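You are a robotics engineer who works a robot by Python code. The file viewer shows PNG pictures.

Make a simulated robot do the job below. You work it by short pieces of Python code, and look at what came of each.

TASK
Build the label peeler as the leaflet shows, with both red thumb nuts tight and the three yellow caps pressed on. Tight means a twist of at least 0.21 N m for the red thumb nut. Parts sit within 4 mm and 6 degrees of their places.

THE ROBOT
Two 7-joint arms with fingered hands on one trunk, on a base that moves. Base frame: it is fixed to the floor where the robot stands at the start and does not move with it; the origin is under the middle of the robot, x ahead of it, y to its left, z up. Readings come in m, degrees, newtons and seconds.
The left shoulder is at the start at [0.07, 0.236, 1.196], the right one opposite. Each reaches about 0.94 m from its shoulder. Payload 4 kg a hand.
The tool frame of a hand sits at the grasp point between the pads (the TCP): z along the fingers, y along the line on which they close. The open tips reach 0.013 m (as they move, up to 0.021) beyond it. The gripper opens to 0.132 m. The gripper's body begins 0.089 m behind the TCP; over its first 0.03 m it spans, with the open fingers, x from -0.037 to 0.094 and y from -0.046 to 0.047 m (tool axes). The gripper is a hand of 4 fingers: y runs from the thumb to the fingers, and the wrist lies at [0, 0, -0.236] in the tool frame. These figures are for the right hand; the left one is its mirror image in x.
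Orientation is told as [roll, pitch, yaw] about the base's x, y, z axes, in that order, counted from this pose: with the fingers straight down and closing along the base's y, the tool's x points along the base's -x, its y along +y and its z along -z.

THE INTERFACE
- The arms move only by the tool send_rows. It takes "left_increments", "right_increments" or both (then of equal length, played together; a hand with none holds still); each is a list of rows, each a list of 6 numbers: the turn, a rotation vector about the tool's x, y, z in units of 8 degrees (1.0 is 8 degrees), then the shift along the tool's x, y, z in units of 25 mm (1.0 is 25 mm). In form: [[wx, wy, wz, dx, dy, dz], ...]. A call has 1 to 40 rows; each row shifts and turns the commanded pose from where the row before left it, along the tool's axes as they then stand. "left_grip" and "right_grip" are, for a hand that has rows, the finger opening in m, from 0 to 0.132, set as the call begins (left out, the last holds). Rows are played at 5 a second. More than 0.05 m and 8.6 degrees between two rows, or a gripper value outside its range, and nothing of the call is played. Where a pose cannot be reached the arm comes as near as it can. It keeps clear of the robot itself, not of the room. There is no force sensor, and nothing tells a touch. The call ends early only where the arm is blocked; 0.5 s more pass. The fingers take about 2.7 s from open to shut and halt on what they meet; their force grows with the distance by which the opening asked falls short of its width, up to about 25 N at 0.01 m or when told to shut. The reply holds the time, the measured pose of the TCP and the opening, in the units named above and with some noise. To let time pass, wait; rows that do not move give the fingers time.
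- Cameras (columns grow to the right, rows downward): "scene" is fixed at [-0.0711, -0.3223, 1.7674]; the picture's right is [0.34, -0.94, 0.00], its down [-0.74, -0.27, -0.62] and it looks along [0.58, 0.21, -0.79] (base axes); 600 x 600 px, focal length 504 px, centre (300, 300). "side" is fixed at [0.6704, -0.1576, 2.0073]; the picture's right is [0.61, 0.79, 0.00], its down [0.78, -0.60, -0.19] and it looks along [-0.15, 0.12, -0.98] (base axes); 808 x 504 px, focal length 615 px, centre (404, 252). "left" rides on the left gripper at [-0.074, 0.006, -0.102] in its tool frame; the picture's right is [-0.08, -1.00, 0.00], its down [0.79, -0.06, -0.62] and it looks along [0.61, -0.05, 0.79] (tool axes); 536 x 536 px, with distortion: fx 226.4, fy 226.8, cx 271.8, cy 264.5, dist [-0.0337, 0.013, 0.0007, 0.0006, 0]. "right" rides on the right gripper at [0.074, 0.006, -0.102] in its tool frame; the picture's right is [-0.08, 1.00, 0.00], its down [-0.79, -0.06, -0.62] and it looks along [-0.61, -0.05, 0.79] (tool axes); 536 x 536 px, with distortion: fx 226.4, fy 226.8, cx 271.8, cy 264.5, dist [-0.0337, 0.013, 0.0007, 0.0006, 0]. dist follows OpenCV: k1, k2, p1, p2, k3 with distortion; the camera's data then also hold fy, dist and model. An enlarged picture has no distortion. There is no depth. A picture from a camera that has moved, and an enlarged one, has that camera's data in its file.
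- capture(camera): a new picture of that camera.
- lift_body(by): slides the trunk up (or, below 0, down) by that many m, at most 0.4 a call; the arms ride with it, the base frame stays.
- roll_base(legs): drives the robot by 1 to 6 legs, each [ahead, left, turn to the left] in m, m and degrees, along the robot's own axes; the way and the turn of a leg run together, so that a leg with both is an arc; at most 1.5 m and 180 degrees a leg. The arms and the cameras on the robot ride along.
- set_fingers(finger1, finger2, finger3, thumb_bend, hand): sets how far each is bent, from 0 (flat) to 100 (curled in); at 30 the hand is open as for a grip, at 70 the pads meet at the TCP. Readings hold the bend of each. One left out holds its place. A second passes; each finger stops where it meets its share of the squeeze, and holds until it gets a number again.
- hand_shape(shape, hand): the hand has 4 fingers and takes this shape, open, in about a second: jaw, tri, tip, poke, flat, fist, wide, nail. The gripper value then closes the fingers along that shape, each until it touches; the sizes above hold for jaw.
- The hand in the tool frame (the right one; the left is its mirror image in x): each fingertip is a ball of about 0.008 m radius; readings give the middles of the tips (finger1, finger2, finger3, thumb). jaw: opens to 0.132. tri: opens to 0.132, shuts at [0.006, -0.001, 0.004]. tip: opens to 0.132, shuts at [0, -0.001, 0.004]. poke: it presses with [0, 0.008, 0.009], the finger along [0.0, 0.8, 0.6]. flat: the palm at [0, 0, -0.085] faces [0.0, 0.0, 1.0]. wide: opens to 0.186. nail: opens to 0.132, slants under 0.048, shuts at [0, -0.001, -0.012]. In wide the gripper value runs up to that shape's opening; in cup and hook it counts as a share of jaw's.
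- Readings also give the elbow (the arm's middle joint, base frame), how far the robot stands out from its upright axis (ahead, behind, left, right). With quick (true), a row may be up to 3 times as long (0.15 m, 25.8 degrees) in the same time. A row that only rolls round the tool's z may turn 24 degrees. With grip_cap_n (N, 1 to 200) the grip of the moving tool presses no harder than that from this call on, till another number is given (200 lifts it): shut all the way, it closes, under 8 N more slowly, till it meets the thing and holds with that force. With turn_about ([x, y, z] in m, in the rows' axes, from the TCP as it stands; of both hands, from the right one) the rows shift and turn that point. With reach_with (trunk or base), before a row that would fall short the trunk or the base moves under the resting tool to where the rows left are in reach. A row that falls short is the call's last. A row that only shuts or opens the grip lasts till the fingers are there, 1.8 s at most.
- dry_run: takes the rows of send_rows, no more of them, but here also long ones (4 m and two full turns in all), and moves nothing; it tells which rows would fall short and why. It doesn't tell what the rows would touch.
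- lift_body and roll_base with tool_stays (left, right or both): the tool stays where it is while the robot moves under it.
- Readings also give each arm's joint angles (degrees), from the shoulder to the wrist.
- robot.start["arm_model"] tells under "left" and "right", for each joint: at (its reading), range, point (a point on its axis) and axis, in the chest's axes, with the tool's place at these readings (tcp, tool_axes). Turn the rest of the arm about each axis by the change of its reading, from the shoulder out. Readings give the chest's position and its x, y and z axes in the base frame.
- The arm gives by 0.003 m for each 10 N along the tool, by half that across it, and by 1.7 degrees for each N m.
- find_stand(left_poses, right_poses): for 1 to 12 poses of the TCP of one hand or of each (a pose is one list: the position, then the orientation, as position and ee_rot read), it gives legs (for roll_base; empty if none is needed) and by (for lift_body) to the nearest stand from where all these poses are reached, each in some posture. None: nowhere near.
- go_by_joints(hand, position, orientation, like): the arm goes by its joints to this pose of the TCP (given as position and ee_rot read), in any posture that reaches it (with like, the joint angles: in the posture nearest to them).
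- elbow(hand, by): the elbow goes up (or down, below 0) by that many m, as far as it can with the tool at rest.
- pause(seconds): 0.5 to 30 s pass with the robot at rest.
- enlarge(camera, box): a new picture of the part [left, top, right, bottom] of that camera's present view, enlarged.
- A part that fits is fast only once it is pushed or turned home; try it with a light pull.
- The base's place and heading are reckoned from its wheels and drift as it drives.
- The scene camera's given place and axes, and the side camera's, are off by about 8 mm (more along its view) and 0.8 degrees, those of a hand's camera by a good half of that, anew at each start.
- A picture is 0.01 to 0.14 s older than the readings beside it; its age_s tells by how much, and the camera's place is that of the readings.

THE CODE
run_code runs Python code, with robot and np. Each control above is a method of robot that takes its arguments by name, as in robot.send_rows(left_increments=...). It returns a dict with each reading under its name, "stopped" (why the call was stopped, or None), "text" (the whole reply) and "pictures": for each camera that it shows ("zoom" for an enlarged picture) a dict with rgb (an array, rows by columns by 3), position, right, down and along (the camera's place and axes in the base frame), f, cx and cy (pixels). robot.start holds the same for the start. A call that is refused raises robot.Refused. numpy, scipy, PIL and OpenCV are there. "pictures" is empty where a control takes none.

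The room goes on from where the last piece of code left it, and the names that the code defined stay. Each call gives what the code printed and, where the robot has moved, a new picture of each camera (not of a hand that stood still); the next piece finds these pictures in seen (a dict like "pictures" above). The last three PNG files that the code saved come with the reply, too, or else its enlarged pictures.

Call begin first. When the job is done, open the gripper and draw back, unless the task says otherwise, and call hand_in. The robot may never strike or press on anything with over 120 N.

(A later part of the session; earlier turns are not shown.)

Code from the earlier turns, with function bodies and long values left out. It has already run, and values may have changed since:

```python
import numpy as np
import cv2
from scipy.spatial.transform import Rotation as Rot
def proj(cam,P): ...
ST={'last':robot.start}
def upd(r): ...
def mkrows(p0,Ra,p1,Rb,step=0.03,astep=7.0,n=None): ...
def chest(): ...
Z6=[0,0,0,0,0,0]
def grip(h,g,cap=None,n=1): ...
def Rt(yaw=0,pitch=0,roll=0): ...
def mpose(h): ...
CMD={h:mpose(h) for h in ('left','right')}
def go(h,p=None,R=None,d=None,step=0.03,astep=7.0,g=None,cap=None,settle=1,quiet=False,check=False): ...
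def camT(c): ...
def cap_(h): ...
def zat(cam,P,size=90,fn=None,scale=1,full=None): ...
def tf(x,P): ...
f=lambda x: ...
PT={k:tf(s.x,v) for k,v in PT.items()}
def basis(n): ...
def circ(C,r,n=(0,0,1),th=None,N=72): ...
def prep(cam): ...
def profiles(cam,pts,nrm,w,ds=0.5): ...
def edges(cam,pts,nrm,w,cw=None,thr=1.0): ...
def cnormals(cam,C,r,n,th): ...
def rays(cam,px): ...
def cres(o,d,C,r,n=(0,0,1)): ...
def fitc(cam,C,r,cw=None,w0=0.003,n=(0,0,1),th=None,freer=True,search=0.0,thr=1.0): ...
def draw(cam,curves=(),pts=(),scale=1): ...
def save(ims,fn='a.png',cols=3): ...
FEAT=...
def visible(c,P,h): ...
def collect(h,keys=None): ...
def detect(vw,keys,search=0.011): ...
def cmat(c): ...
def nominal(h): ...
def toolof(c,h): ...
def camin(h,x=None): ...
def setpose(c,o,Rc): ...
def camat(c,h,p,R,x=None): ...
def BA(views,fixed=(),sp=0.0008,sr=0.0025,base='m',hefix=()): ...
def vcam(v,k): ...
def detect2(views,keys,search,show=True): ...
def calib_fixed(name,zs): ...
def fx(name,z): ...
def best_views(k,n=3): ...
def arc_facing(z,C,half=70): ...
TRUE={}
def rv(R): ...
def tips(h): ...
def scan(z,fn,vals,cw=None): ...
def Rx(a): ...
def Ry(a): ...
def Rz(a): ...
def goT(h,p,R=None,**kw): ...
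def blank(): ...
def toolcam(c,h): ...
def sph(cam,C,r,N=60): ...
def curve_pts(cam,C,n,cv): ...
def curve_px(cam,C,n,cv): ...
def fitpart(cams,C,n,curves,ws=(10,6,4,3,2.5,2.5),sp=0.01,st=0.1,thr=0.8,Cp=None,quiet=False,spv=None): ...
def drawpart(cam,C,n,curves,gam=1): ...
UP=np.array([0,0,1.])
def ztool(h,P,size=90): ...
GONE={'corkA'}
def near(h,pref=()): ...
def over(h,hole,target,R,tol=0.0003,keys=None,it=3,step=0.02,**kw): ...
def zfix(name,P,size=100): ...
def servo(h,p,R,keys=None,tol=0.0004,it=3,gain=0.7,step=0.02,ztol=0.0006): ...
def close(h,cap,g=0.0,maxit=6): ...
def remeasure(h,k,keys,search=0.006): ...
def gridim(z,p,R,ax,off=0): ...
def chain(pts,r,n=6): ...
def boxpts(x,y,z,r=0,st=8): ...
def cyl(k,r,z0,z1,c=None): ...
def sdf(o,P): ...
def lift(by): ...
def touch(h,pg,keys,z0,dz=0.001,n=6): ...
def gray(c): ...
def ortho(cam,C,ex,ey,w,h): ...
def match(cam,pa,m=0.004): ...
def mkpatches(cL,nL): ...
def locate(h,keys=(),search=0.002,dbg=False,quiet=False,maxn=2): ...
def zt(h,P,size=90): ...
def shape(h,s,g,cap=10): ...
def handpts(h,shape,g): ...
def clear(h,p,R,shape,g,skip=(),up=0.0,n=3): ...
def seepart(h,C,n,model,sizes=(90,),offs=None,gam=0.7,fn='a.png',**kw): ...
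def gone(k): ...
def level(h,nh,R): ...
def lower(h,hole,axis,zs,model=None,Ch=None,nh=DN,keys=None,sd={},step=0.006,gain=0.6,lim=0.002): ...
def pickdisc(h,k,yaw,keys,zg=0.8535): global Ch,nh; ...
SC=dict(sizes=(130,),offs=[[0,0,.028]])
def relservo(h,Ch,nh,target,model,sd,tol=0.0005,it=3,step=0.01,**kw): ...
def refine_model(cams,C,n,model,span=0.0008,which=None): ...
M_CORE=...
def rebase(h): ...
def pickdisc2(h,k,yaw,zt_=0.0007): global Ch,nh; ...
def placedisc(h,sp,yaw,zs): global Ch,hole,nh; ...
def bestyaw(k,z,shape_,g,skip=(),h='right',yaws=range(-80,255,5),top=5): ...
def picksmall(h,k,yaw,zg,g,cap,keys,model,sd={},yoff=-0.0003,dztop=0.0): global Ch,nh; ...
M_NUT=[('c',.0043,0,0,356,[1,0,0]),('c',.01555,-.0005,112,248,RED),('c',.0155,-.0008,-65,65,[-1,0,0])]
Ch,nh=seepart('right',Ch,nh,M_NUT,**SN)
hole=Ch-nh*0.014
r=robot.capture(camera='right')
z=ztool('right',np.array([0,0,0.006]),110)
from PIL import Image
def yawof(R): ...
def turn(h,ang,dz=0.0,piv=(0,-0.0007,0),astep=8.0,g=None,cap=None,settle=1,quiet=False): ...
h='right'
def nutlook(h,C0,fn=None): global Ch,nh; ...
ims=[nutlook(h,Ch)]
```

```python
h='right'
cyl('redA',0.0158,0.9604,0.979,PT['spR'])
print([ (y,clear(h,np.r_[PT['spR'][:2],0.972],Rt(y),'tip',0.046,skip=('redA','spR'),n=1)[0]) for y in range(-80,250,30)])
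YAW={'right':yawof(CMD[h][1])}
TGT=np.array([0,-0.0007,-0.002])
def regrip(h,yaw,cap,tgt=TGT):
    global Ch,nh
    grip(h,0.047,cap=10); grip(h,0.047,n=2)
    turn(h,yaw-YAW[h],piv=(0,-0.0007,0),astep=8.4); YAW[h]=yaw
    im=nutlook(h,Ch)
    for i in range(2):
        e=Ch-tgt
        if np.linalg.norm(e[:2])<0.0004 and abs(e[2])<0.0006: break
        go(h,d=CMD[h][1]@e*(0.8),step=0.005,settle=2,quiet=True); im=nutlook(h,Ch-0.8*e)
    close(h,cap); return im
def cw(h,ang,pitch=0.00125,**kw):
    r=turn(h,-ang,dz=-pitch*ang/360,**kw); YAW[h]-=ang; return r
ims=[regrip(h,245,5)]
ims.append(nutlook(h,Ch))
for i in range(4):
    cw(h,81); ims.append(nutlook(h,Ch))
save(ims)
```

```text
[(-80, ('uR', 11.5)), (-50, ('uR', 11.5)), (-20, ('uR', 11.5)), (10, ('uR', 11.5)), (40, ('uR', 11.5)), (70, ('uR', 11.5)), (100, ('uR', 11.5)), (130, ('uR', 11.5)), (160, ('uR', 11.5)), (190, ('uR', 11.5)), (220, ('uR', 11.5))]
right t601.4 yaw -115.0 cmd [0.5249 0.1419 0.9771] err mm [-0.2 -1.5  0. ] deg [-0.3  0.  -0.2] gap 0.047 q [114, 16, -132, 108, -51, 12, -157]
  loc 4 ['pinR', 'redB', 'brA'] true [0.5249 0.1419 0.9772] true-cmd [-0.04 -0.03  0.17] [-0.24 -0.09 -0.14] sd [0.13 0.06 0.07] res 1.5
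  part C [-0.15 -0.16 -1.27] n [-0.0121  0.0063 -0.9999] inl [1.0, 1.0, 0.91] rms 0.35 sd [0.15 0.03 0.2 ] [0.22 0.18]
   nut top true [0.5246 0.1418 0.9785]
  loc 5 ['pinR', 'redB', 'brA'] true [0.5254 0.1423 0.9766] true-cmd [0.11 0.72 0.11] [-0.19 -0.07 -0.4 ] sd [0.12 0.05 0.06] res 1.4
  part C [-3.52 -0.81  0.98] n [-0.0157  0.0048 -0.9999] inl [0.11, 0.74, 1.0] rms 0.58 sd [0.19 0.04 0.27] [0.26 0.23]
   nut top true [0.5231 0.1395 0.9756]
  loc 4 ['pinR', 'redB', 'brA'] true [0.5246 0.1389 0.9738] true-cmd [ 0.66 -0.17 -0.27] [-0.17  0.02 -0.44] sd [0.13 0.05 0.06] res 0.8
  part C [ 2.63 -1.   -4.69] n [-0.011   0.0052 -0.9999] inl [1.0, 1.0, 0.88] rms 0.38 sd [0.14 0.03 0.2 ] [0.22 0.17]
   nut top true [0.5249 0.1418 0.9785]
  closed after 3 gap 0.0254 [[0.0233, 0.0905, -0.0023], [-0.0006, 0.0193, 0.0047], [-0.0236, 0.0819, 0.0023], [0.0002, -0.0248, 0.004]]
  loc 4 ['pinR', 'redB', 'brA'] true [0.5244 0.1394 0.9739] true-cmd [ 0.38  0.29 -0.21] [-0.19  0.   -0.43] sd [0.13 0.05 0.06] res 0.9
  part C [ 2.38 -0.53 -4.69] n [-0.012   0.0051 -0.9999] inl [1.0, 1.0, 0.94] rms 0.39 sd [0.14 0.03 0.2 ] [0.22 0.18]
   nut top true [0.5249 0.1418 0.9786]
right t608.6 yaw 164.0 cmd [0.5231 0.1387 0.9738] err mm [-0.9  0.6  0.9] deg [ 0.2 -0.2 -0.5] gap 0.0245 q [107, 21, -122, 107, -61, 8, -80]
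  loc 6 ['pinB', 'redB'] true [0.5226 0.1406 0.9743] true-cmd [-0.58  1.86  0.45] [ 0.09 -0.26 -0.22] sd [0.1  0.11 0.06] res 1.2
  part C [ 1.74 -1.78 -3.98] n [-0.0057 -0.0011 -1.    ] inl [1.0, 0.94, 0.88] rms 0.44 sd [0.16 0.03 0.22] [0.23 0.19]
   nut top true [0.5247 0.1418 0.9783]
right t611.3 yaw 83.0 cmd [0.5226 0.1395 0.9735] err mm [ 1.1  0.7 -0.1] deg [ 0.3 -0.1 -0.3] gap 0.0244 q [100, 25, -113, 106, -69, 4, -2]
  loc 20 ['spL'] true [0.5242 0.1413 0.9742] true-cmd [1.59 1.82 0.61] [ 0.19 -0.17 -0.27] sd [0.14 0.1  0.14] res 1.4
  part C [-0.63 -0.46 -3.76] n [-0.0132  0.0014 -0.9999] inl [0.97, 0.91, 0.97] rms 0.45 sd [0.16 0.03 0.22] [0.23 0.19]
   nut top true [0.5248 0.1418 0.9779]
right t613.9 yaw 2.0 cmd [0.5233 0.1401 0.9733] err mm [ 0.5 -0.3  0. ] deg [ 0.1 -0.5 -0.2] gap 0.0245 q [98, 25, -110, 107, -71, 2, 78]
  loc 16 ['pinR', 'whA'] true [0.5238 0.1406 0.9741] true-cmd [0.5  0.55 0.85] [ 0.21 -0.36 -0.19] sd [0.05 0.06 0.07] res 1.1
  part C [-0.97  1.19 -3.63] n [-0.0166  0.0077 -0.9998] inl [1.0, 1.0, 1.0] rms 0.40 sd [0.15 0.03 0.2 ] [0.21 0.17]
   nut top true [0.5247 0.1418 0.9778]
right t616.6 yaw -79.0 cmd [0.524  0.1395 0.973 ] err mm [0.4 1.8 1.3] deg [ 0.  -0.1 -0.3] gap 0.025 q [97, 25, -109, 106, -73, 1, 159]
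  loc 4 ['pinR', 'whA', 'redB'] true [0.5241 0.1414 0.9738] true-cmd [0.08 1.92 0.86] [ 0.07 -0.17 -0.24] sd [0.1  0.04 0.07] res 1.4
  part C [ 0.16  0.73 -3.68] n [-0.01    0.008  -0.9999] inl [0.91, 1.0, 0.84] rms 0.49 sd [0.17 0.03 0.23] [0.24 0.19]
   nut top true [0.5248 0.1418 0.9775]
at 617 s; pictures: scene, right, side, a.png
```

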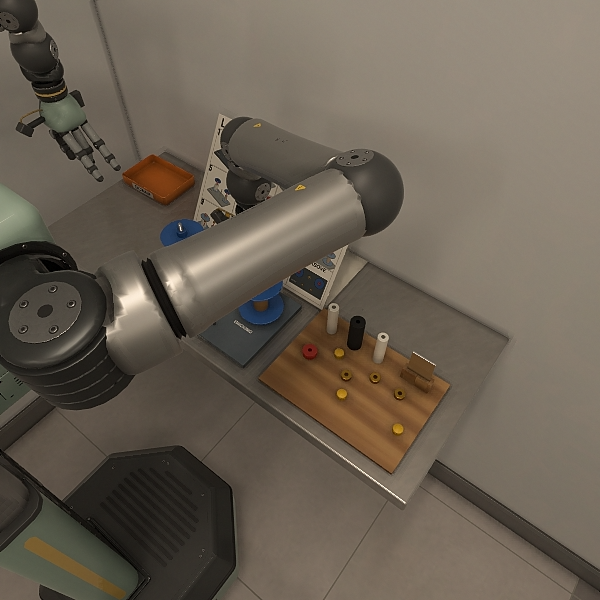

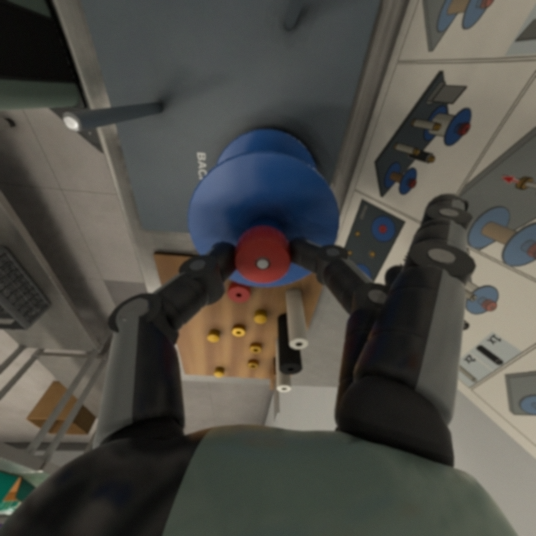

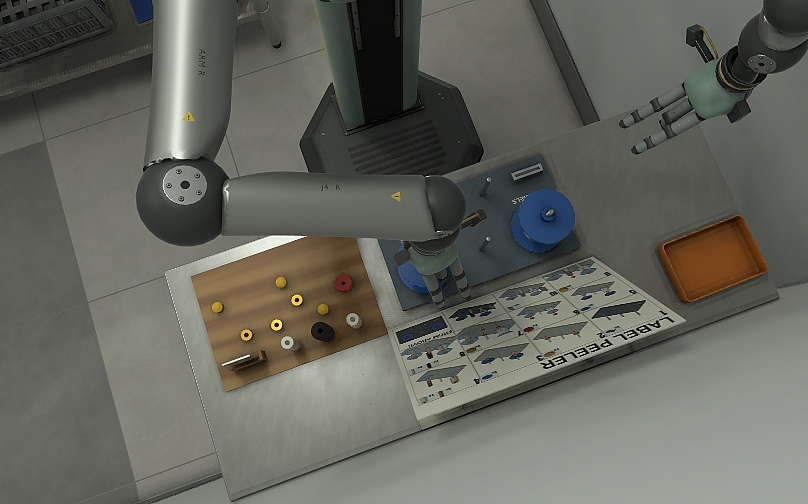

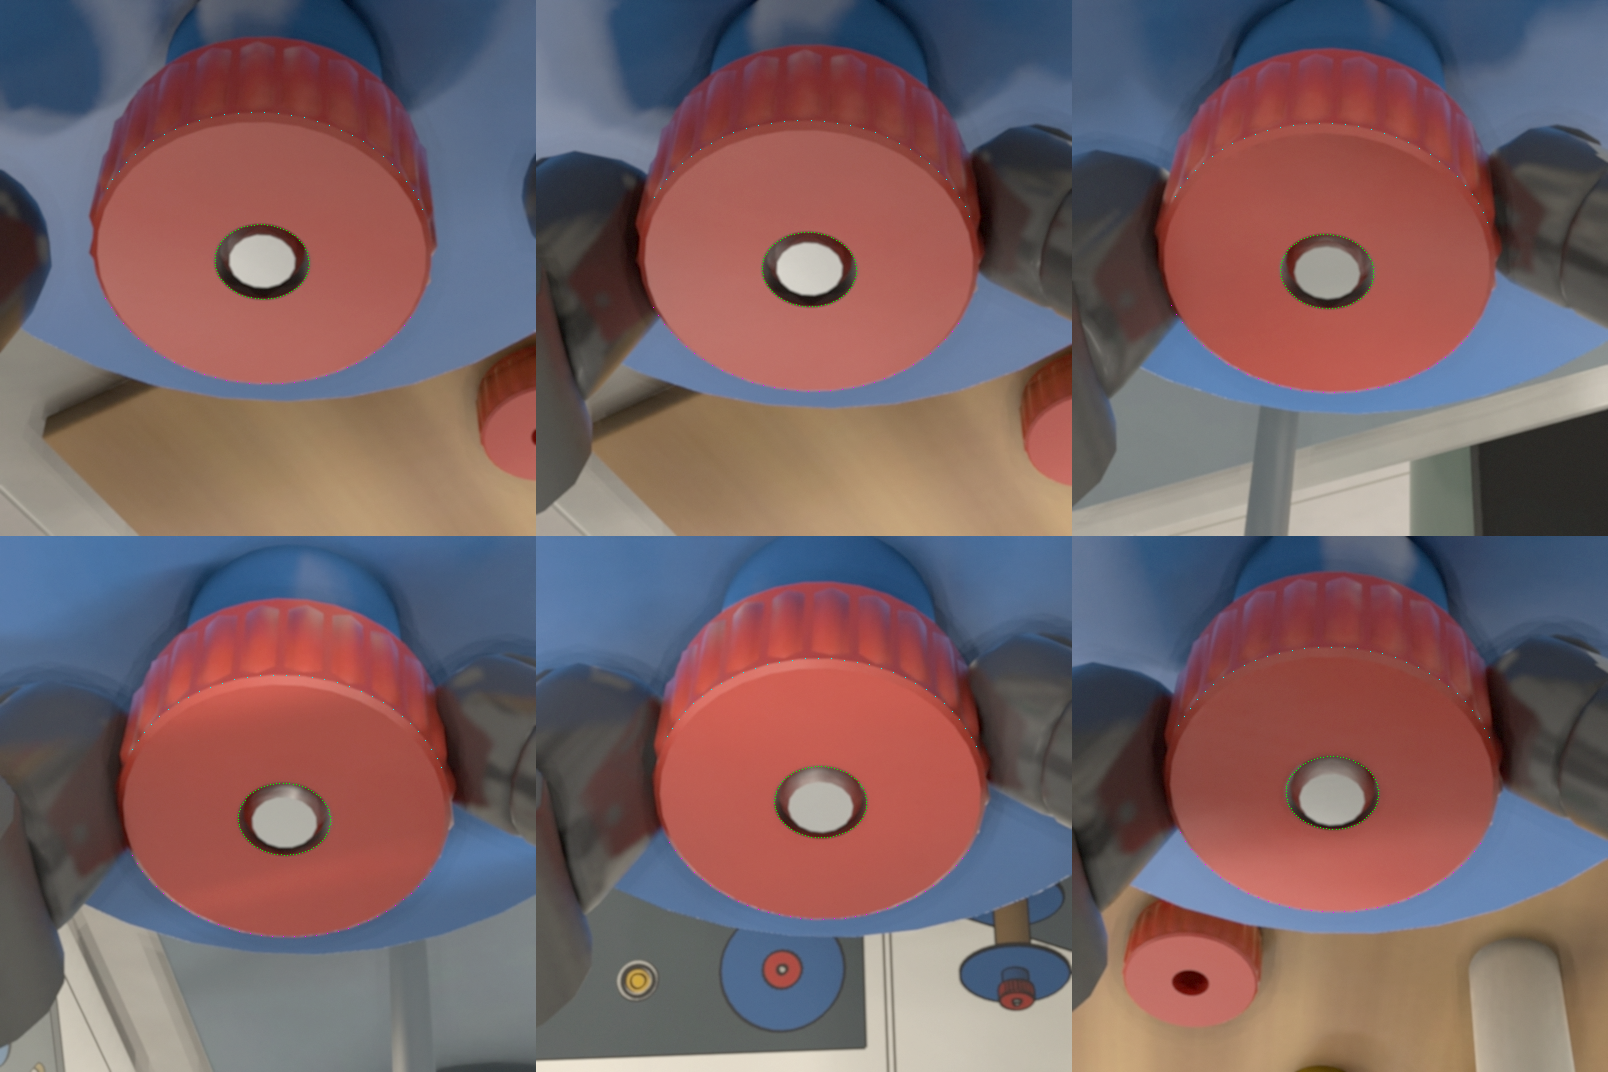

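```python
NUT={'p':np.array([0.52475,0.1418,0.9775])}
def nutlook(h,C0=None,fn=None,quiet=True):
    global Ch,nh
    p,R=locate(h,near(h),maxn=3,quiet=True)
    Ch,nh=seepart(h,R.T@(NUT['p']-p),R.T@UP,M_NUT,ws=(10,6,4,3,2.5),fn=fn,quiet=True,**dict(spv=[0.003,0.003,0.003],st=0.01))
    q=p+R@Ch; print('   yaw %.0f nut top'%YAW[h],np.round(q,4),'in tool',np.round(Ch*1e3,1),'true-cmd',np.round((p-CMD[h][0])*1e3,1),np.round(rv(R@CMD[h][1].T),1),'gap',ST['last'][h+'_finger_gap'],ST['nob'])
    if np.linalg.norm((q-NUT['p'])[:2])<0.0007 and abs(q[2]-NUT['p'][2])<0.001: NUT['p'][2]=q[2]
    return ST['ims'][0]
def regrip(h,yaw,cap,tgt=TGT):
    grip(h,0.047,cap=10); grip(h,0.047,n=2)
    # recentre the command on the nut axis first
    go(h,np.r_[NUT['p'][:2],NUT['p'][2]+tgt[2]]-CMD[h][1]@np.r_[tgt[:2],0]-np.array([0.0002,0,0.0002]),step=0.005,settle=0,quiet=True)
    turn(h,yaw-YAW[h],piv=tgt*[1,1,0],astep=8.4,quiet=True,settle=2); YAW[h]=yaw
    im=nutlook(h)
    e=Ch-tgt
    if np.linalg.norm(e[:2])>0.0006 or abs(e[2])>0.0008:
        go(h,d=CMD[h][1]@np.clip(e,-.002,.002)*0.6,step=0.005,settle=2,quiet=True); im=nutlook(h)
    close(h,cap); return im
def cw(h,ang,pitch=0.00125,**kw):
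    r=turn(h,-ang,dz=-pitch*ang/360,quiet=True,**kw); YAW[h]-=ang; NUT['p'][2]-=pitch*ang/360; return r
ims=[]
for s in range(2):
    regrip(h,245,5); ims.append(nutlook(h))
    for i in range(2):
        cw(h,162); ims.append(nutlook(h))
save(ims)
```

```text
yaw 245 nut top [0.5249 0.1419 0.9775] in tool [-0.5 -0.4 -0.8] true-cmd [0.3 0.6 1.4] [ 0.  -0.2  0. ] gap 0.0469 (4, 3)
   yaw 245 nut top [0.5249 0.1418 0.9775] in tool [-0.1 -1.1 -2.2] true-cmd [0.8 0.3 0.7] [ 0.  -0.2 -0. ] gap 0.0469 (4, 3)
  closed after 4 gap 0.0266 [[0.0233, 0.0844, 0.0007], [-0.0003, 0.0205, 0.0051], [-0.0231, 0.0822, 0.0024], [-0.0002, -0.024, 0.0038]]
   yaw 245 nut top [0.5249 0.1418 0.9775] in tool [-0.1 -0.4 -2.2] true-cmd [0.1 0.6 0.7] [ 0.  -0.2  0. ] gap 0.0266 (4, 3)
   yaw 83 nut top [0.5248 0.1418 0.9768] in tool [-0.8  0.1 -2.1] true-cmd [ 1.  -0.5  0.7] [ 0.1 -0.1  0.1] gap 0.028 (20, 1)
   yaw -79 nut top [0.5248 0.1416 0.9761] in tool [-0.4 -0.2  0.1] true-cmd [-0.3  0.4  2.7] [-0.1 -0.3  0.1] gap 0.0283 (6, 3)
   yaw 245 nut top [0.5247 0.1418 0.9763] in tool [-0.6 -0.5  0. ] true-cmd [0.2 0.6 2.5] [-0.1 -0.3  0.3] gap 0.0471 (5, 3)
   yaw 245 nut top [0.5249 0.1418 0.9763] in tool [-0.8 -0.4 -1.4] true-cmd [0.4 1.1 2.3] [-0.1 -0.2  0.3] gap 0.0471 (4, 3)
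  closed after 4 gap 0.0282 [[0.0223, 0.0818, 0.0021], [0.0005, 0.0219, 0.0051], [-0.0229, 0.0832, 0.0021], [0.0004, -0.0226, 0.0031]]
   yaw 245 nut top [0.5249 0.1418 0.9763] in tool [-0.7 -0.2 -1.4] true-cmd [0.2 1.2 2.2] [-0.1 -0.2  0.2] gap 0.0282 (4, 3)
   yaw 83 nut top [0.5249 0.142  0.9755] in tool [-1.  -0.6 -0.8] true-cmd [ 0.3 -0.4  2.5] [-0.  -0.1  0.4] gap 0.0279 (20, 1)
   yaw -79 nut top [0.5247 0.1415 0.9748] in tool [-0.2 -0.1 -0.2] true-cmd [-0.4  0.1  3.1] [-0.  -0.5  0.3] gap 0.0278 (6, 3)
at 668 s; pictures: scene, side, a.png
```

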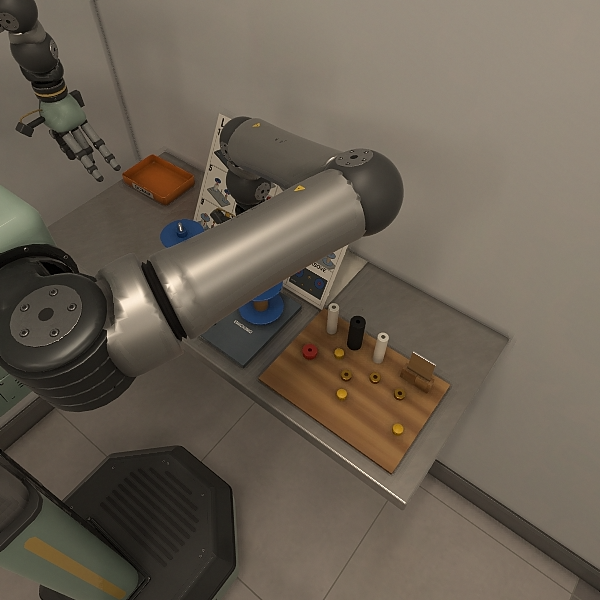

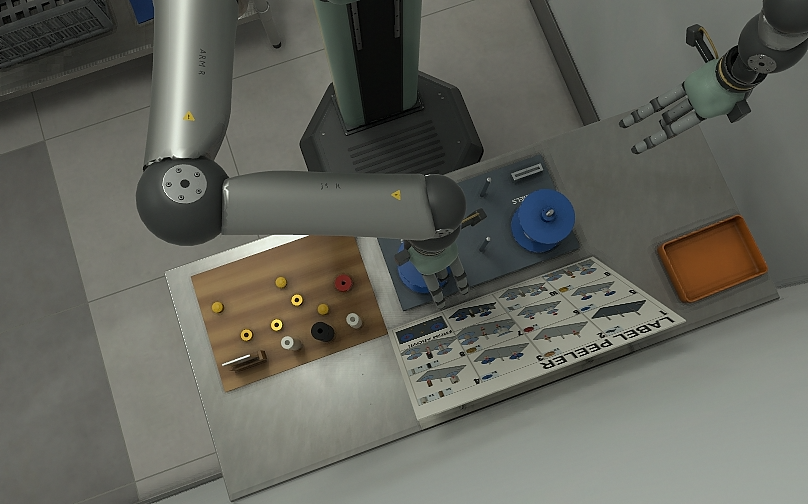

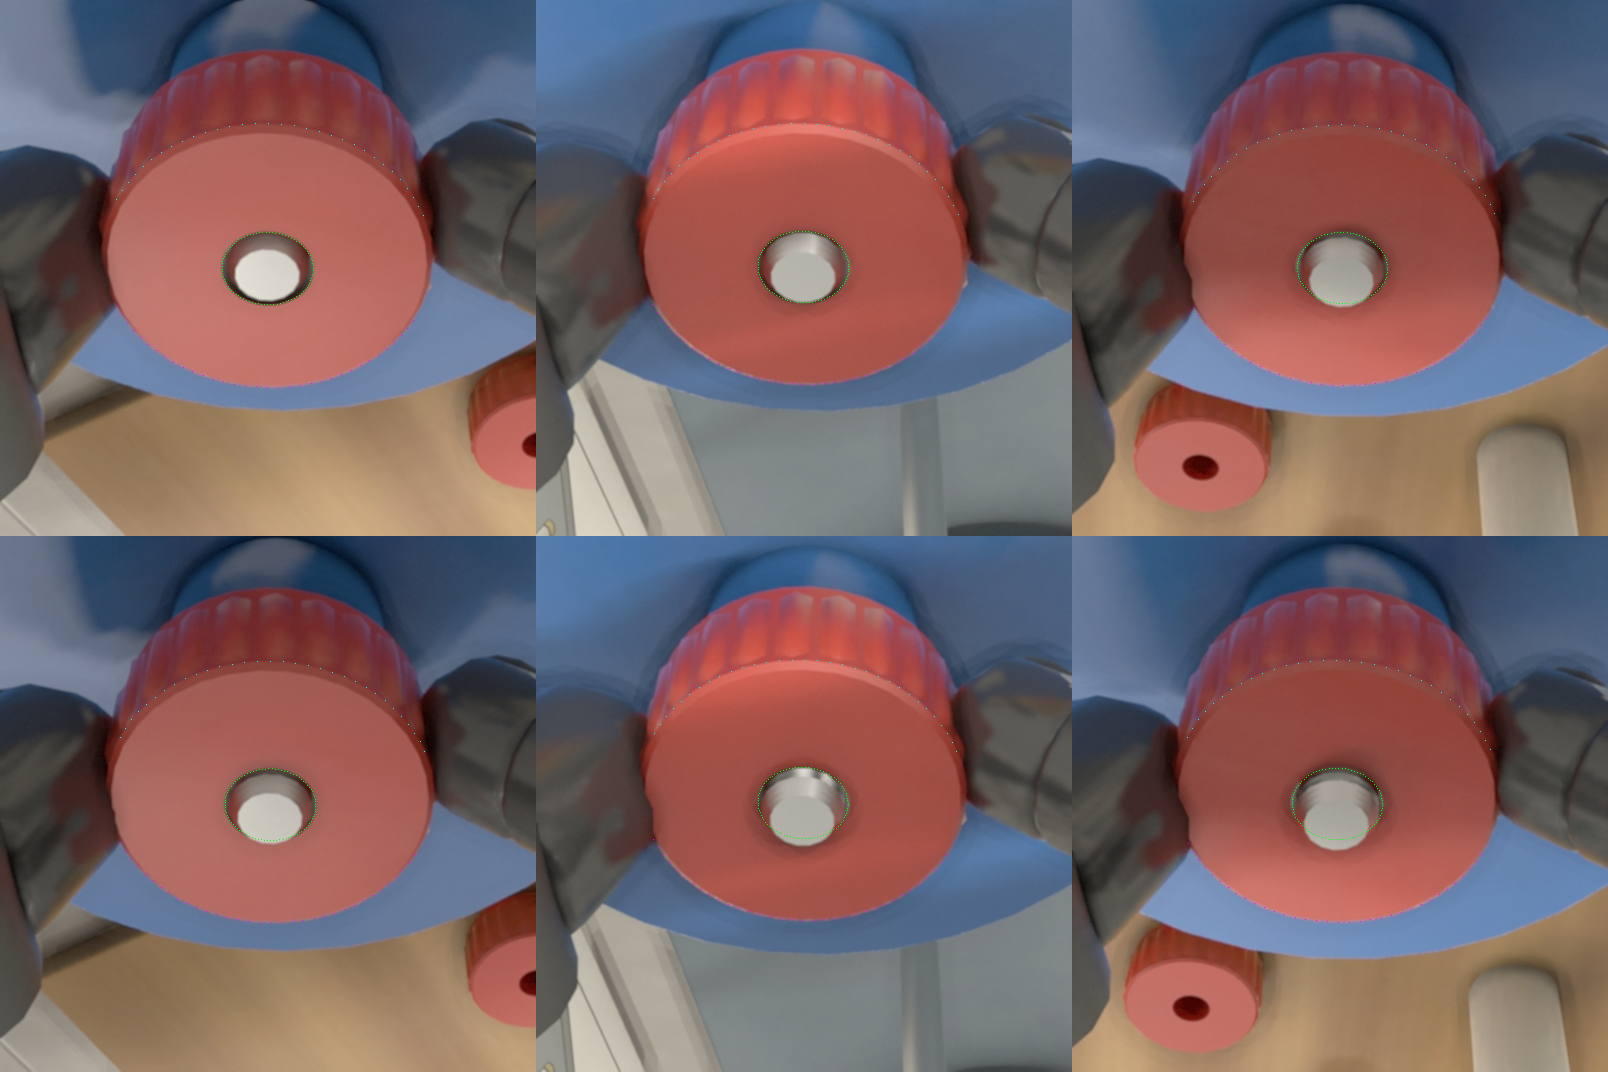

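```python
from scipy.ndimage import map_coordinates, gaussian_filter1d
print('mpose-cmd',np.round((mpose(h)[0]-CMD[h][0])*1e3,1), ST['last']['trunk travel left (down, up)'] if 'trunk travel left (down, up)' in ST['last'] else '')
M_NUT0=M_NUT
M_NUT=[('c',0.01555,-0.0005,112,248,[-0.7,0.7,0]),('c',0.0155,-0.0008,-65,65,[-1,0,0])]
def nutlook(h,C0=None,fn=None,quiet=False):
    global Ch,nh
    p,R=locate(h,near(h),maxn=3,quiet=True)
    Ch,nh=seepart(h,R.T@(NUT['p']-p),R.T@UP,M_NUT,ws=(8,6,4,3,2.5),fn=fn,quiet=True,**dict(spv=[0.0003,0.0003,0.003],st=0.01))
    q=p+R@Ch
    if not quiet: print('   yaw %.0f nut top'%YAW[h],np.round(q,4),'in tool',np.round(Ch*1e3,1),'true-cmd',np.round((p-CMD[h][0])*1e3,1),np.round(rv(R@CMD[h][1].T),2),'gap',ST['last'][h+'_finger_gap'],ST['nob'])
    if np.linalg.norm((q-NUT['p'])[:2])<0.0007 and abs(q[2]-NUT['p'][2])<0.001: NUT['p'][2]=q[2]
    return ST['ims'][0]
def unwrapnut(z,C,n):
    th=np.radians(np.arange(-60,60.01,0.25)); dz=np.arange(0.000,0.0141,0.00025)
    a=np.array([1.,0,0]); a=a-n*(a@n); a/=np.linalg.norm(a); b=np.cross(n,a)   # th counter-clockwise from above
    P=C+0.0157*(np.cos(th)[None,:,None]*a+np.sin(th)[None,:,None]*b)-dz[:,None,None]*n
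    px=proj(z,P.reshape(-1,3)); im=np.stack([map_coordinates(z['rgb'][...,k].astype(float),[px[:,1]-.5,px[:,0]-.5],order=1) for k in range(3)],-1).reshape(len(dz),len(th),3)
    return th,im
regrip(h,150,5); im=nutlook(h)
th,U=unwrapnut(ST['zs'][0],Ch,nh)
pr=U[12:44].mean(0); pr=pr-gaussian_filter1d(pr,40,axis=0); w=np.hanning(len(th))
for N in range(16,34): print(N,np.round(np.abs((pr*w[:,None]*np.exp(-1j*N*th)[:,None]).sum(0))/w.sum(),2),end='; ')
save([im,cv2.resize(U.astype(np.uint8),None,fx=2,fy=4)],cols=2)
```

```text
mpose-cmd [-0.5 -0.5  3.4] [-0.824, 0.116]
   yaw 150 nut top [0.5246 0.1419 0.9751] in tool [-0.1  0.3  0.4] true-cmd [0.7 1.  2.9] [-0.25 -0.17  0.51] gap 0.0465 (8, 2)
   yaw 150 nut top [0.5246 0.142  0.9751] in tool [-0.2 -0.6 -0.5] true-cmd [0.7 0.7 3.1] [-0.25 -0.16  0.39] gap 0.0465 (8, 2)
  closed after 3 gap 0.0271 [[0.0224, 0.091, -0.0021], [0.0002, 0.0211, 0.0059], [-0.0225, 0.0866, 0.0004], [0.0005, -0.0241, 0.0051]]
   yaw 150 nut top [0.5247 0.1419 0.9751] in tool [-0.2 -0.4 -0.7] true-cmd [0.8 0.8 3. ] [-0.27 -0.15  0.43] gap 0.0271 (8, 2)
16 [0.23 0.04 0.06]; 17 [0.24 0.04 0.17]; 18 [0.34 0.2  0.4 ]; 19 [0.65 0.51 0.74]; 20 [1.22 0.9  1.09]; 21 [1.96 1.29 1.3 ]; 22 [2.7  1.56 1.3 ]; 23 [3.23 1.63 1.08]; 24 [3.38 1.49 0.71]; 25 [3.08 1.19 0.34]; 26 [2.44 0.84 0.05]; 27 [1.63 0.51 0.1 ]; 28 [0.88 0.25 0.14]; 29 [0.35 0.06 0.12]; 30 [0.22 0.07 0.09]; 31 [0.27 0.15 0.11]; 32 [0.26 0.18 0.16]; 33 [0.22 0.18 0.19];
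at 680 s; pictures: scene, right, side, a.png
```

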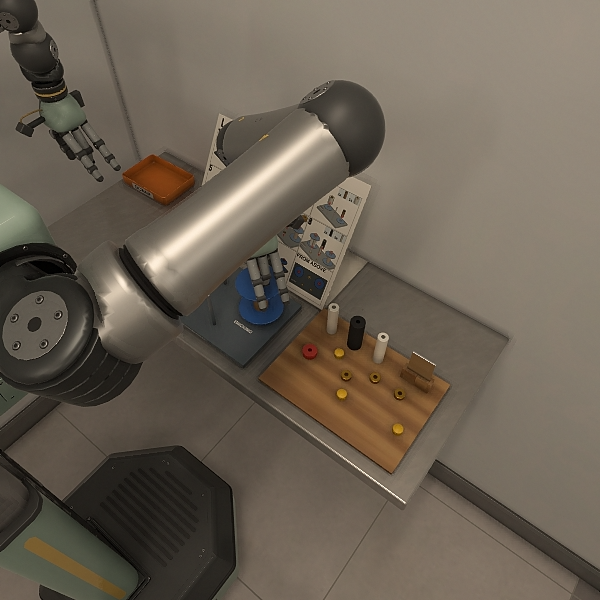

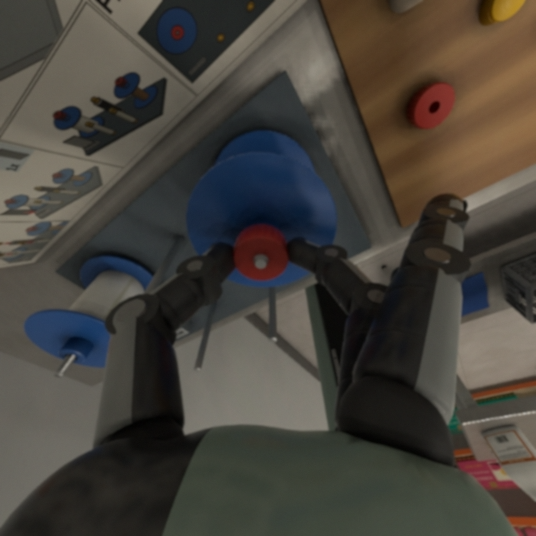

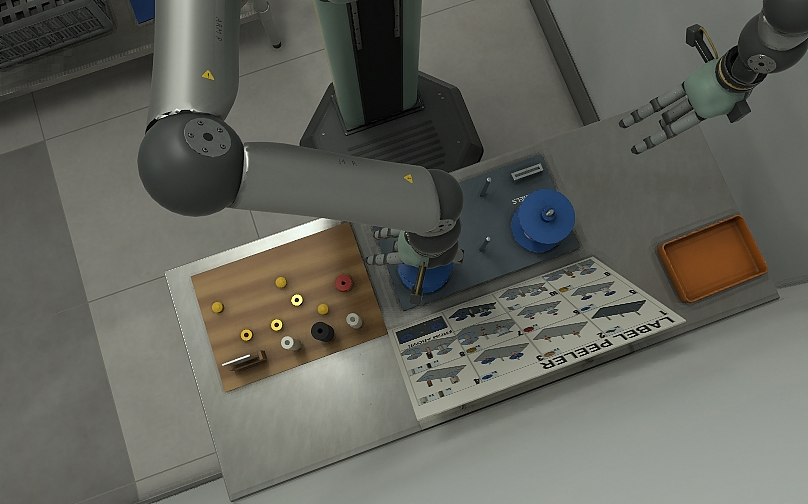

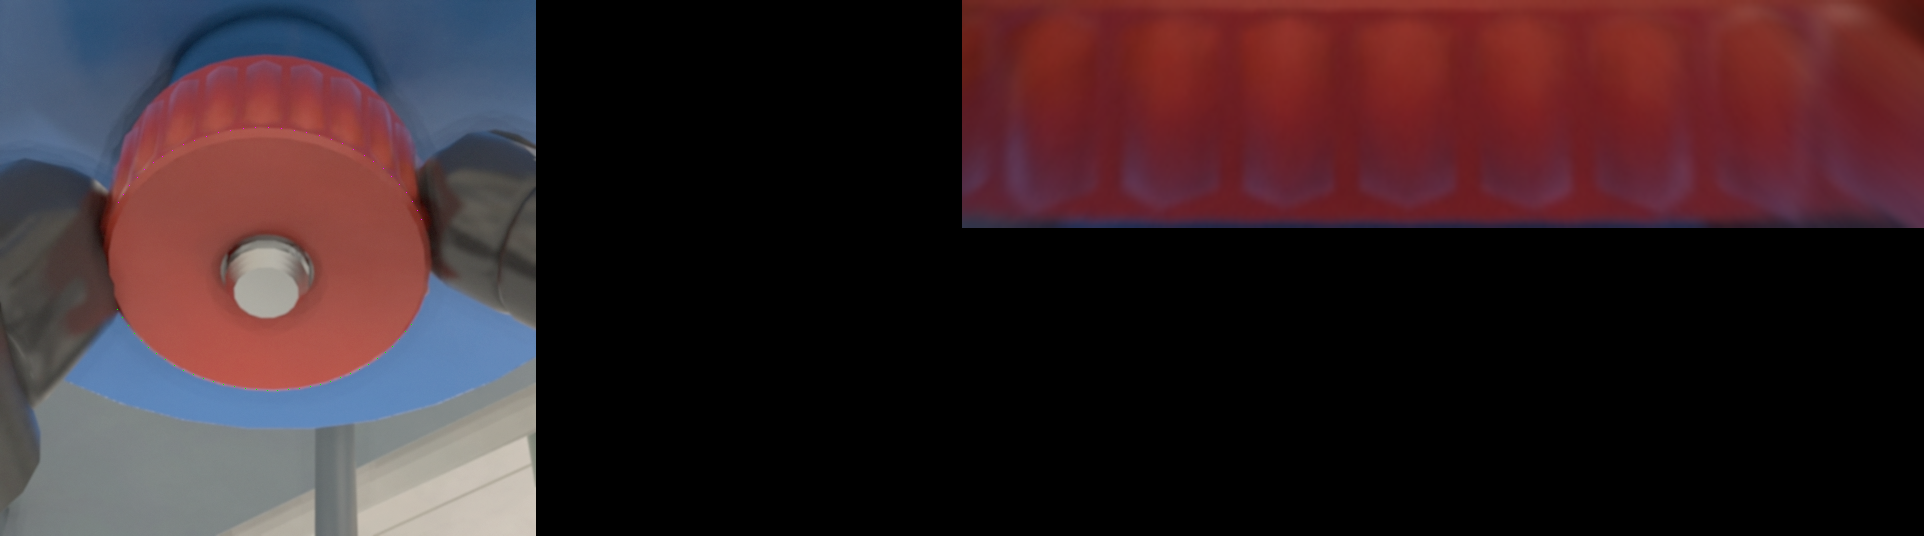

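```python
def knurl(z,C,n):
    th,U=unwrapnut(z,C,n); w=np.hanning(len(th))**2
    pr=U[10:30,:,0].mean(0)+ (U[40:48,:,2].mean(0)); pr=pr-gaussian_filter1d(pr,30)
    c=(pr*w*np.exp(-1j*24*th)).sum()/w.sum(); return -np.degrees(np.angle(c))/24,abs(c),U
KN={}
def kstate(h):
    im=nutlook(h,quiet=True); ph,amp,U=knurl(ST['zs'][0],Ch,nh)
    ye=rv(TRUE[h][1]@CMD[h][1].T)[2]; ym=rv(mpose(h)[1]@CMD[h][1].T)[2]
    return ph,amp,ye,ym,im,U
def ksteps(h,n,ang=10,stopafter=2,pitch=0.00125):
    ph0,amp,ye0,ym,im,U=kstate(h); Us=[U]; stuck=0; tot=0
    print('start ph %.1f yawerr %.2f %.2f'%(ph0,ye0,ym))
    for i in range(n):
        z0=NUT['p'][2]; cw(h,ang,pitch=pitch if not stuck else 0,settle=1); 
        ph,amp,ye,ym,im,U=kstate(h); slip=(ph-ph0+(15-ang)/2)%15-(15-ang)/2; ph0=ph; Us.append(U); adv=ang-slip-(ye-ye0); ye0=ye; tot+=adv
        T=tips(h)
        print('yaw %.0f slip %.1f adv %.1f tot %.1f amp %.1f yawerr %.2f %.2f top %.4f'%(YAW[h],slip,adv,tot,amp,ye,ym,NUT['p'][2]),'Ch',np.round(Ch*1e3,1),'tips',np.round(T[[1,3]]*1e3,1).tolist())
        stuck=stuck+1 if adv<0.25*ang else 0
        if stuck>=stopafter: break
    save([im,np.vstack(Us[-9:]).astype(np.uint8)],cols=2); return tot
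print(np.round(ST['last']['right_joint angles']), ST['last']['right_elbow'])
ksteps(h,22)
```

```text
[ 111.   18. -128.  107.  -55.   10.  -65.] [0.383, -0.2082, 1.4432]
start ph -4.4 yawerr 0.43 0.45
yaw 140 slip 0.1 adv 9.6 tot 9.6 amp 8.2 yawerr 0.72 0.85 top 0.9751 Ch [-0.3 -0.4 -0.5] tips [[0.2, 21.1, 5.9], [0.5, -24.1, 5.1]]
yaw 130 slip -0.3 adv 10.6 tot 20.2 amp 7.9 yawerr 0.44 0.35 top 0.9750 Ch [-0.3 -0.6 -0.4] tips [[-0.1, 20.1, 5.0], [0.5, -24.1, 5.1]]
yaw 120 slip -0.2 adv 10.0 tot 30.2 amp 8.8 yawerr 0.57 0.45 top 0.9750 Ch [-0.3 -0.3 -0.5] tips [[0.0, 21.0, 5.1], [0.5, -24.1, 5.1]]
yaw 110 slip 0.1 adv 9.8 tot 40.0 amp 8.3 yawerr 0.64 0.65 top 0.9752 Ch [-0.3 -0.5 -0.3] tips [[0.0, 21.0, 5.1], [0.5, -24.1, 5.1]]
yaw 100 slip 0.0 adv 10.2 tot 50.3 amp 8.0 yawerr 0.38 0.35 top 0.9751 Ch [-0.3 -0.5 -0.4] tips [[0.0, 21.0, 5.1], [0.5, -24.1, 5.1]]
yaw 90 slip -0.1 adv 10.1 tot 60.3 amp 8.8 yawerr 0.44 0.35 top 0.9747 Ch [-0.1 -0.6 -0.2] tips [[0.2, 20.2, 5.4], [0.5, -24.1, 5.1]]
yaw 80 slip 0.1 adv 9.9 tot 70.3 amp 9.8 yawerr 0.41 0.45 top 0.9749 Ch [ 0.1 -0.4 -0.3] tips [[0.1, 21.1, 5.3], [0.5, -24.1, 5.1]]
yaw 70 slip 0.3 adv 9.8 tot 80.1 amp 8.8 yawerr 0.32 0.25 top 0.9748 Ch [ 0.2 -0.4 -0.2] tips [[0.1, 21.1, 5.3], [0.5, -24.1, 5.1]]
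yaw 60 slip 0.1 adv 9.8 tot 89.8 amp 8.0 yawerr 0.47 0.45 top 0.9750 Ch [ 0.  -0.4 -0.2] tips [[0.1, 21.1, 5.3], [0.5, -24.1, 5.1]]
yaw 50 slip 0.1 adv 9.9 tot 99.7 amp 9.3 yawerr 0.40 0.35 top 0.9750 Ch [-0.2 -0.7 -0.2] tips [[-0.1, 19.4, 5.4], [0.5, -24.1, 5.1]]
yaw 40 slip 0.6 adv 9.4 tot 109.1 amp 8.9 yawerr 0.48 0.45 top 0.9748 Ch [-0.1 -0.6 -0.1] tips [[-0.1, 19.4, 5.4], [0.5, -24.1, 5.1]]
yaw 30 slip 0.3 adv 9.8 tot 118.9 amp 8.3 yawerr 0.43 0.45 top 0.9747 Ch [-0.2 -0.6 -0.1] tips [[-0.1, 19.4, 5.4], [0.5, -24.1, 5.1]]
yaw 20 slip 0.0 adv 10.0 tot 128.9 amp 9.6 yawerr 0.36 0.25 top 0.9747 Ch [-0.2 -0.6 -0.2] tips [[-0.1, 19.4, 5.4], [0.5, -24.1, 5.1]]
yaw 10 slip 0.3 adv 9.6 tot 138.5 amp 10.5 yawerr 0.49 0.45 top 0.9745 Ch [-0.2 -0.9  0. ] tips [[-0.1, 19.4, 5.4], [0.5, -24.1, 5.1]]
yaw 0 slip 0.1 adv 10.1 tot 148.7 amp 11.4 yawerr 0.29 0.15 top 0.9746 Ch [-0.1 -1.1 -0.1] tips [[-0.1, 19.4, 5.4], [0.5, -24.1, 5.1]]
yaw -10 slip 0.1 adv 9.6 tot 158.3 amp 11.1 yawerr 0.57 0.55 top 0.9745 Ch [-0.2 -1.1  0.2] tips [[-0.1, 19.4, 5.4], [0.5, -24.1, 5.1]]
yaw -20 slip 0.0 adv 10.0 tot 168.4 amp 12.0 yawerr 0.52 0.45 top 0.9744 Ch [-0.3 -1.   0.1] tips [[-0.1, 19.4, 5.4], [0.5, -24.1, 5.1]]
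yaw -30 slip 0.1 adv 10.0 tot 178.4 amp 10.0 yawerr 0.41 0.45 top 0.9745 Ch [-0.5 -0.8  0.1] tips [[-0.1, 19.4, 5.4], [0.5, -24.1, 5.1]]
yaw -40 slip -0.2 adv 10.3 tot 188.7 amp 10.2 yawerr 0.32 0.35 top 0.9743 Ch [-0.4 -0.7  0.2] tips [[-0.1, 19.4, 5.4], [0.5, -24.1, 5.1]]
yaw -50 slip -0.4 adv 10.4 tot 199.1 amp 10.1 yawerr 0.30 0.35 top 0.9744 Ch [-0.3 -0.7  0. ] tips [[-0.1, 19.4, 5.4], [0.5, -24.1, 5.1]]
yaw -60 slip -0.2 adv 10.2 tot 209.3 amp 8.4 yawerr 0.35 0.35 top 0.9744 Ch [-0.3 -0.9  0.2] tips [[-0.1, 19.4, 5.4], [0.5, -24.1, 5.1]]
yaw -70 slip -0.7 adv 10.6 tot 219.9 amp 6.3 yawerr 0.44 0.55 top 0.9744 Ch [-0.2 -0.5  0.1] tips [[-0.1, 19.4, 5.4], [0.5, -24.1, 5.1]]
at 697 s; pictures: scene, right, side, a.png
```

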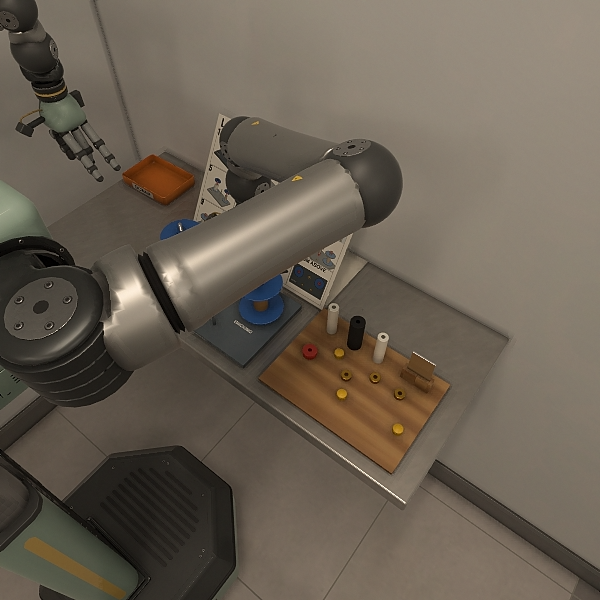

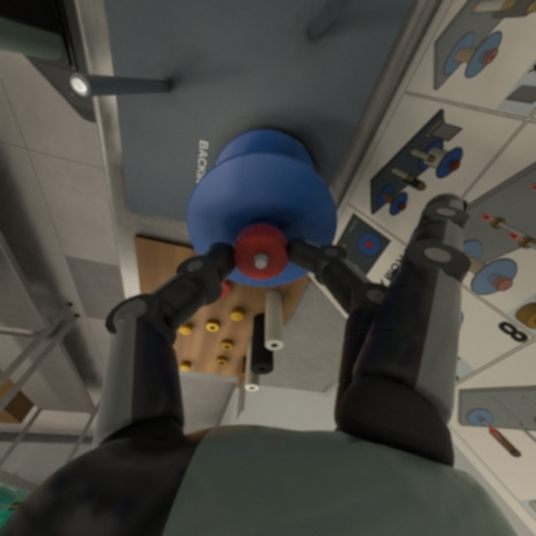

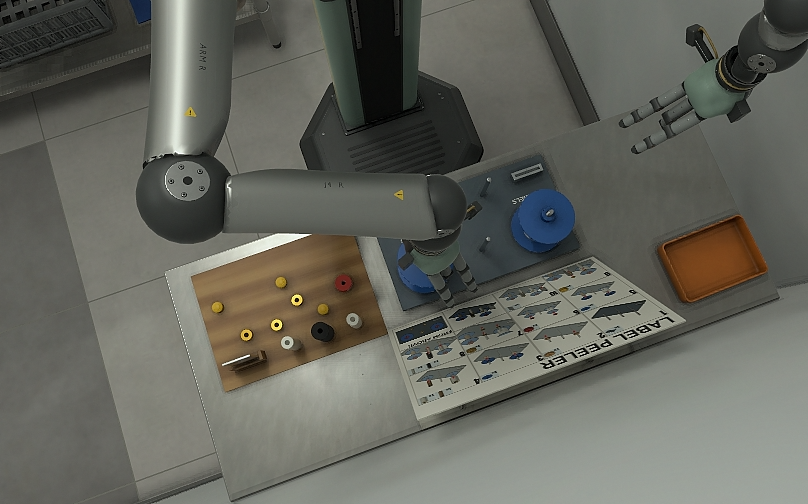

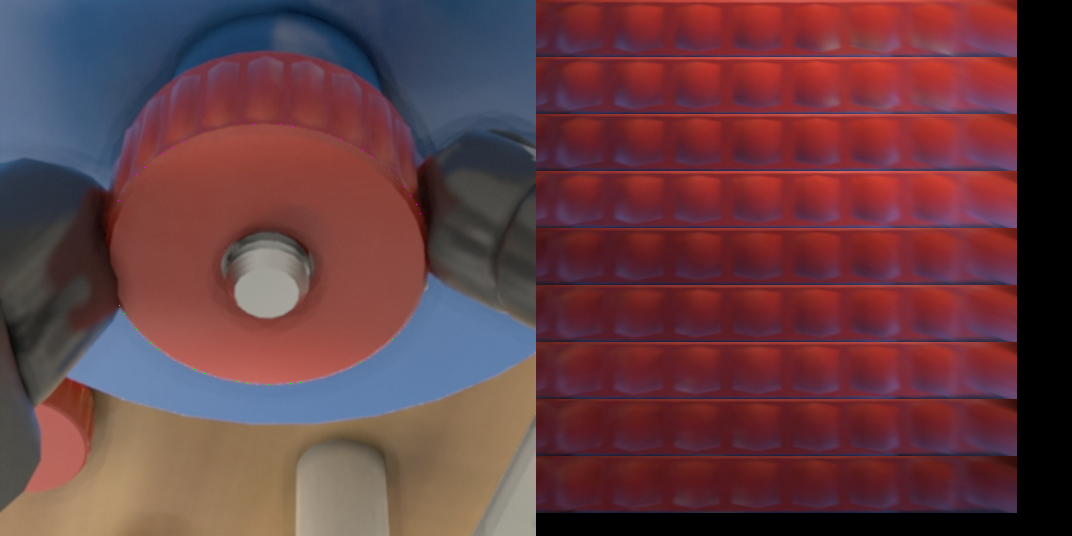

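```python
def regrip(h,yaw,cap,tgt=TGT):
    grip(h,0.047,cap=10); grip(h,0.047,n=2)
    locate(h,near(h),maxn=3,quiet=True)
    goT(h,np.r_[NUT['p'][:2],NUT['p'][2]+tgt[2]]-CMD[h][1]@np.r_[tgt[:2],0],step=0.005,settle=0,quiet=True)
    turn(h,yaw-YAW[h],piv=tgt*[1,1,0],astep=8.4,quiet=True,settle=2); YAW[h]=yaw
    im=nutlook(h)
    e=Ch-tgt
    if np.linalg.norm(e[:2])>0.0006 or abs(e[2])>0.0008:
        go(h,d=CMD[h][1]@np.clip(e,-.002,.002)*0.6,step=0.005,settle=2,quiet=True); im=nutlook(h)
    close(h,cap); return im
regrip(h,200,5)
ksteps(h,27)
```

```text
yaw 200 nut top [0.5246 0.1418 0.9744] in tool [-1.  -0.3 -1.7] true-cmd [0.7 1.1 4.1] [ 0.05 -0.14  0.61] gap 0.0451 (1, 1)
   yaw 200 nut top [0.5246 0.1419 0.9742] in tool [-0.9 -1.  -2.6] true-cmd [1.3 1.  3.3] [-0.02 -0.16  0.45] gap 0.0451 (1, 2)
  closed after 3 gap 0.026 [[0.0237, 0.0832, 0.001], [-0.0002, 0.0208, 0.0056], [-0.0233, 0.0888, 0.0002], [-0.0004, -0.0239, 0.0045]]
start ph -4.8 yawerr 0.44 0.45
yaw 190 slip 0.4 adv 9.7 tot 9.7 amp 4.7 yawerr 0.35 0.25 top 0.9742 Ch [-0.9 -0.7 -2.8] tips [[-0.2, 20.8, 5.6], [-0.4, -23.9, 4.5]]
yaw 180 slip 0.2 adv 9.7 tot 19.4 amp 5.5 yawerr 0.49 0.45 top 0.9743 Ch [-1.1 -0.4 -2.5] tips [[-0.2, 20.8, 5.6], [-0.4, -23.9, 4.5]]
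yaw 170 slip 0.1 adv 10.0 tot 29.4 amp 6.1 yawerr 0.38 0.35 top 0.9743 Ch [-1.1 -0.2 -2.5] tips [[-0.4, 21.6, 4.9], [-0.4, -23.9, 4.5]]
yaw 160 slip 0.0 adv 10.1 tot 39.6 amp 6.6 yawerr 0.23 0.15 top 0.9742 Ch [-0.8 -0.2 -2.7] tips [[-0.4, 21.6, 4.9], [-0.4, -23.9, 4.5]]
yaw 150 slip -0.2 adv 10.0 tot 49.6 amp 7.4 yawerr 0.47 0.45 top 0.9742 Ch [-0.6 -0.2 -2.5] tips [[-0.4, 21.6, 4.9], [-0.4, -23.9, 4.5]]
yaw 140 slip 0.1 adv 10.1 tot 59.6 amp 7.4 yawerr 0.30 0.25 top 0.9741 Ch [-0.9 -0.5 -1.9] tips [[-0.9, 20.1, 5.3], [-0.4, -23.9, 4.5]]
yaw 130 slip -0.3 adv 10.2 tot 69.8 amp 8.0 yawerr 0.39 0.25 top 0.9741 Ch [-0.8 -0.5 -2.1] tips [[-0.9, 20.1, 5.3], [-0.4, -23.9, 4.5]]
yaw 120 slip -0.6 adv 10.7 tot 80.5 amp 8.3 yawerr 0.28 0.25 top 0.9740 Ch [-0.3 -0.5 -2.4] tips [[-0.9, 20.1, 5.3], [-0.4, -23.9, 4.5]]
yaw 110 slip 1.1 adv 8.8 tot 89.3 amp 7.3 yawerr 0.37 0.45 top 0.9741 Ch [-0.7 -0.6 -2.4] tips [[-0.9, 20.1, 5.3], [-0.4, -23.9, 4.5]]
yaw 100 slip 0.6 adv 9.5 tot 98.8 amp 7.8 yawerr 0.29 0.25 top 0.9741 Ch [-0.8 -0.4 -2.2] tips [[-0.9, 20.1, 5.3], [-0.4, -23.9, 4.5]]
yaw 90 slip 0.6 adv 9.3 tot 108.2 amp 8.5 yawerr 0.37 0.25 top 0.9743 Ch [-0.4 -0.5 -1.9] tips [[0.6, 20.5, 5.4], [-0.4, -23.9, 4.5]]
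yaw 80 slip 0.7 adv 9.3 tot 117.4 amp 9.1 yawerr 0.36 0.35 top 0.9740 Ch [-0.2 -0.4 -1.8] tips [[0.6, 20.5, 5.4], [-0.4, -23.9, 4.5]]
yaw 70 slip 1.1 adv 8.9 tot 126.4 amp 8.1 yawerr 0.38 0.35 top 0.9738 Ch [-0.6 -0.4 -1.8] tips [[0.6, 20.5, 5.4], [-0.4, -23.9, 4.5]]
yaw 60 slip 1.7 adv 8.2 tot 134.6 amp 8.7 yawerr 0.47 0.45 top 0.9740 Ch [-0.2 -0.6 -1.8] tips [[0.6, 20.5, 5.4], [-0.4, -23.9, 4.5]]
yaw 50 slip 6.7 adv 3.3 tot 137.9 amp 8.6 yawerr 0.47 0.45 top 0.9739 Ch [ 0.4 -0.5 -1.9] tips [[-0.3, 20.0, 5.8], [-0.4, -23.9, 4.5]]
yaw 40 slip 6.1 adv 3.7 tot 141.6 amp 8.6 yawerr 0.72 0.55 top 0.9738 Ch [ 0.4 -0.5 -1.9] tips [[-0.3, 20.0, 5.8], [-0.2, -22.1, 3.9]]
yaw 30 slip 1.2 adv 9.0 tot 150.6 amp 8.8 yawerr 0.55 0.55 top 0.9738 Ch [ 0.6 -0.5 -1.8] tips [[-0.3, 20.0, 5.8], [-0.2, -22.1, 3.9]]
yaw 20 slip 2.7 adv 7.4 tot 158.0 amp 10.3 yawerr 0.39 0.35 top 0.9738 Ch [ 0.9 -0.8 -1.6] tips [[-0.3, 20.0, 5.8], [0.0, -24.0, 4.3]]
yaw 10 slip 0.7 adv 9.2 tot 167.2 amp 10.8 yawerr 0.53 0.55 top 0.9738 Ch [ 0.3 -0.8 -1.4] tips [[-0.3, 20.0, 5.8], [0.0, -24.0, 4.3]]
yaw 0 slip 2.7 adv 7.4 tot 174.6 amp 10.7 yawerr 0.43 0.45 top 0.9737 Ch [ 0.2 -0.9 -1.3] tips [[-0.3, 20.0, 5.8], [0.0, -24.0, 4.3]]
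yaw -10 slip 1.3 adv 8.3 tot 182.9 amp 11.4 yawerr 0.85 0.65 top 0.9738 Ch [ 0.4 -0.9 -1.4] tips [[-0.3, 20.0, 5.8], [0.0, -24.0, 4.3]]
yaw -20 slip -0.1 adv 10.2 tot 193.2 amp 11.1 yawerr 0.65 0.55 top 0.9737 Ch [ 0.4 -1.  -1.3] tips [[-0.3, 20.0, 5.8], [0.0, -24.0, 4.3]]
yaw -30 slip 3.0 adv 6.6 tot 199.8 amp 10.8 yawerr 1.07 0.95 top 0.9738 Ch [ 0.1 -0.9 -1.3] tips [[-0.3, 20.0, 5.8], [0.0, -24.0, 4.3]]
yaw -40 slip -1.9 adv 12.4 tot 212.2 amp 10.4 yawerr 0.55 0.45 top 0.9737 Ch [ 0.2 -1.  -1.7] tips [[-0.3, 20.0, 5.8], [0.0, -24.0, 4.3]]
yaw -50 slip 1.0 adv 9.0 tot 221.3 amp 9.7 yawerr 0.54 0.45 top 0.9737 Ch [-0.  -1.  -1.7] tips [[-0.3, 20.0, 5.8], [0.0, -24.0, 4.3]]
yaw -60 slip 1.2 adv 8.8 tot 230.0 amp 8.2 yawerr 0.52 0.55 top 0.9736 Ch [ 0.2 -1.1 -1.9] tips [[-0.3, 20.0, 5.8], [0.0, -24.0, 4.3]]
yaw -70 slip 8.5 adv 1.5 tot 231.5 amp 7.2 yawerr 0.57 0.65 top 0.9736 Ch [ 1.9 -0.9 -1.3] tips [[-0.3, 20.0, 5.8], [0.0, -24.0, 4.3]]
at 731 s; pictures: scene, side, a.png
```

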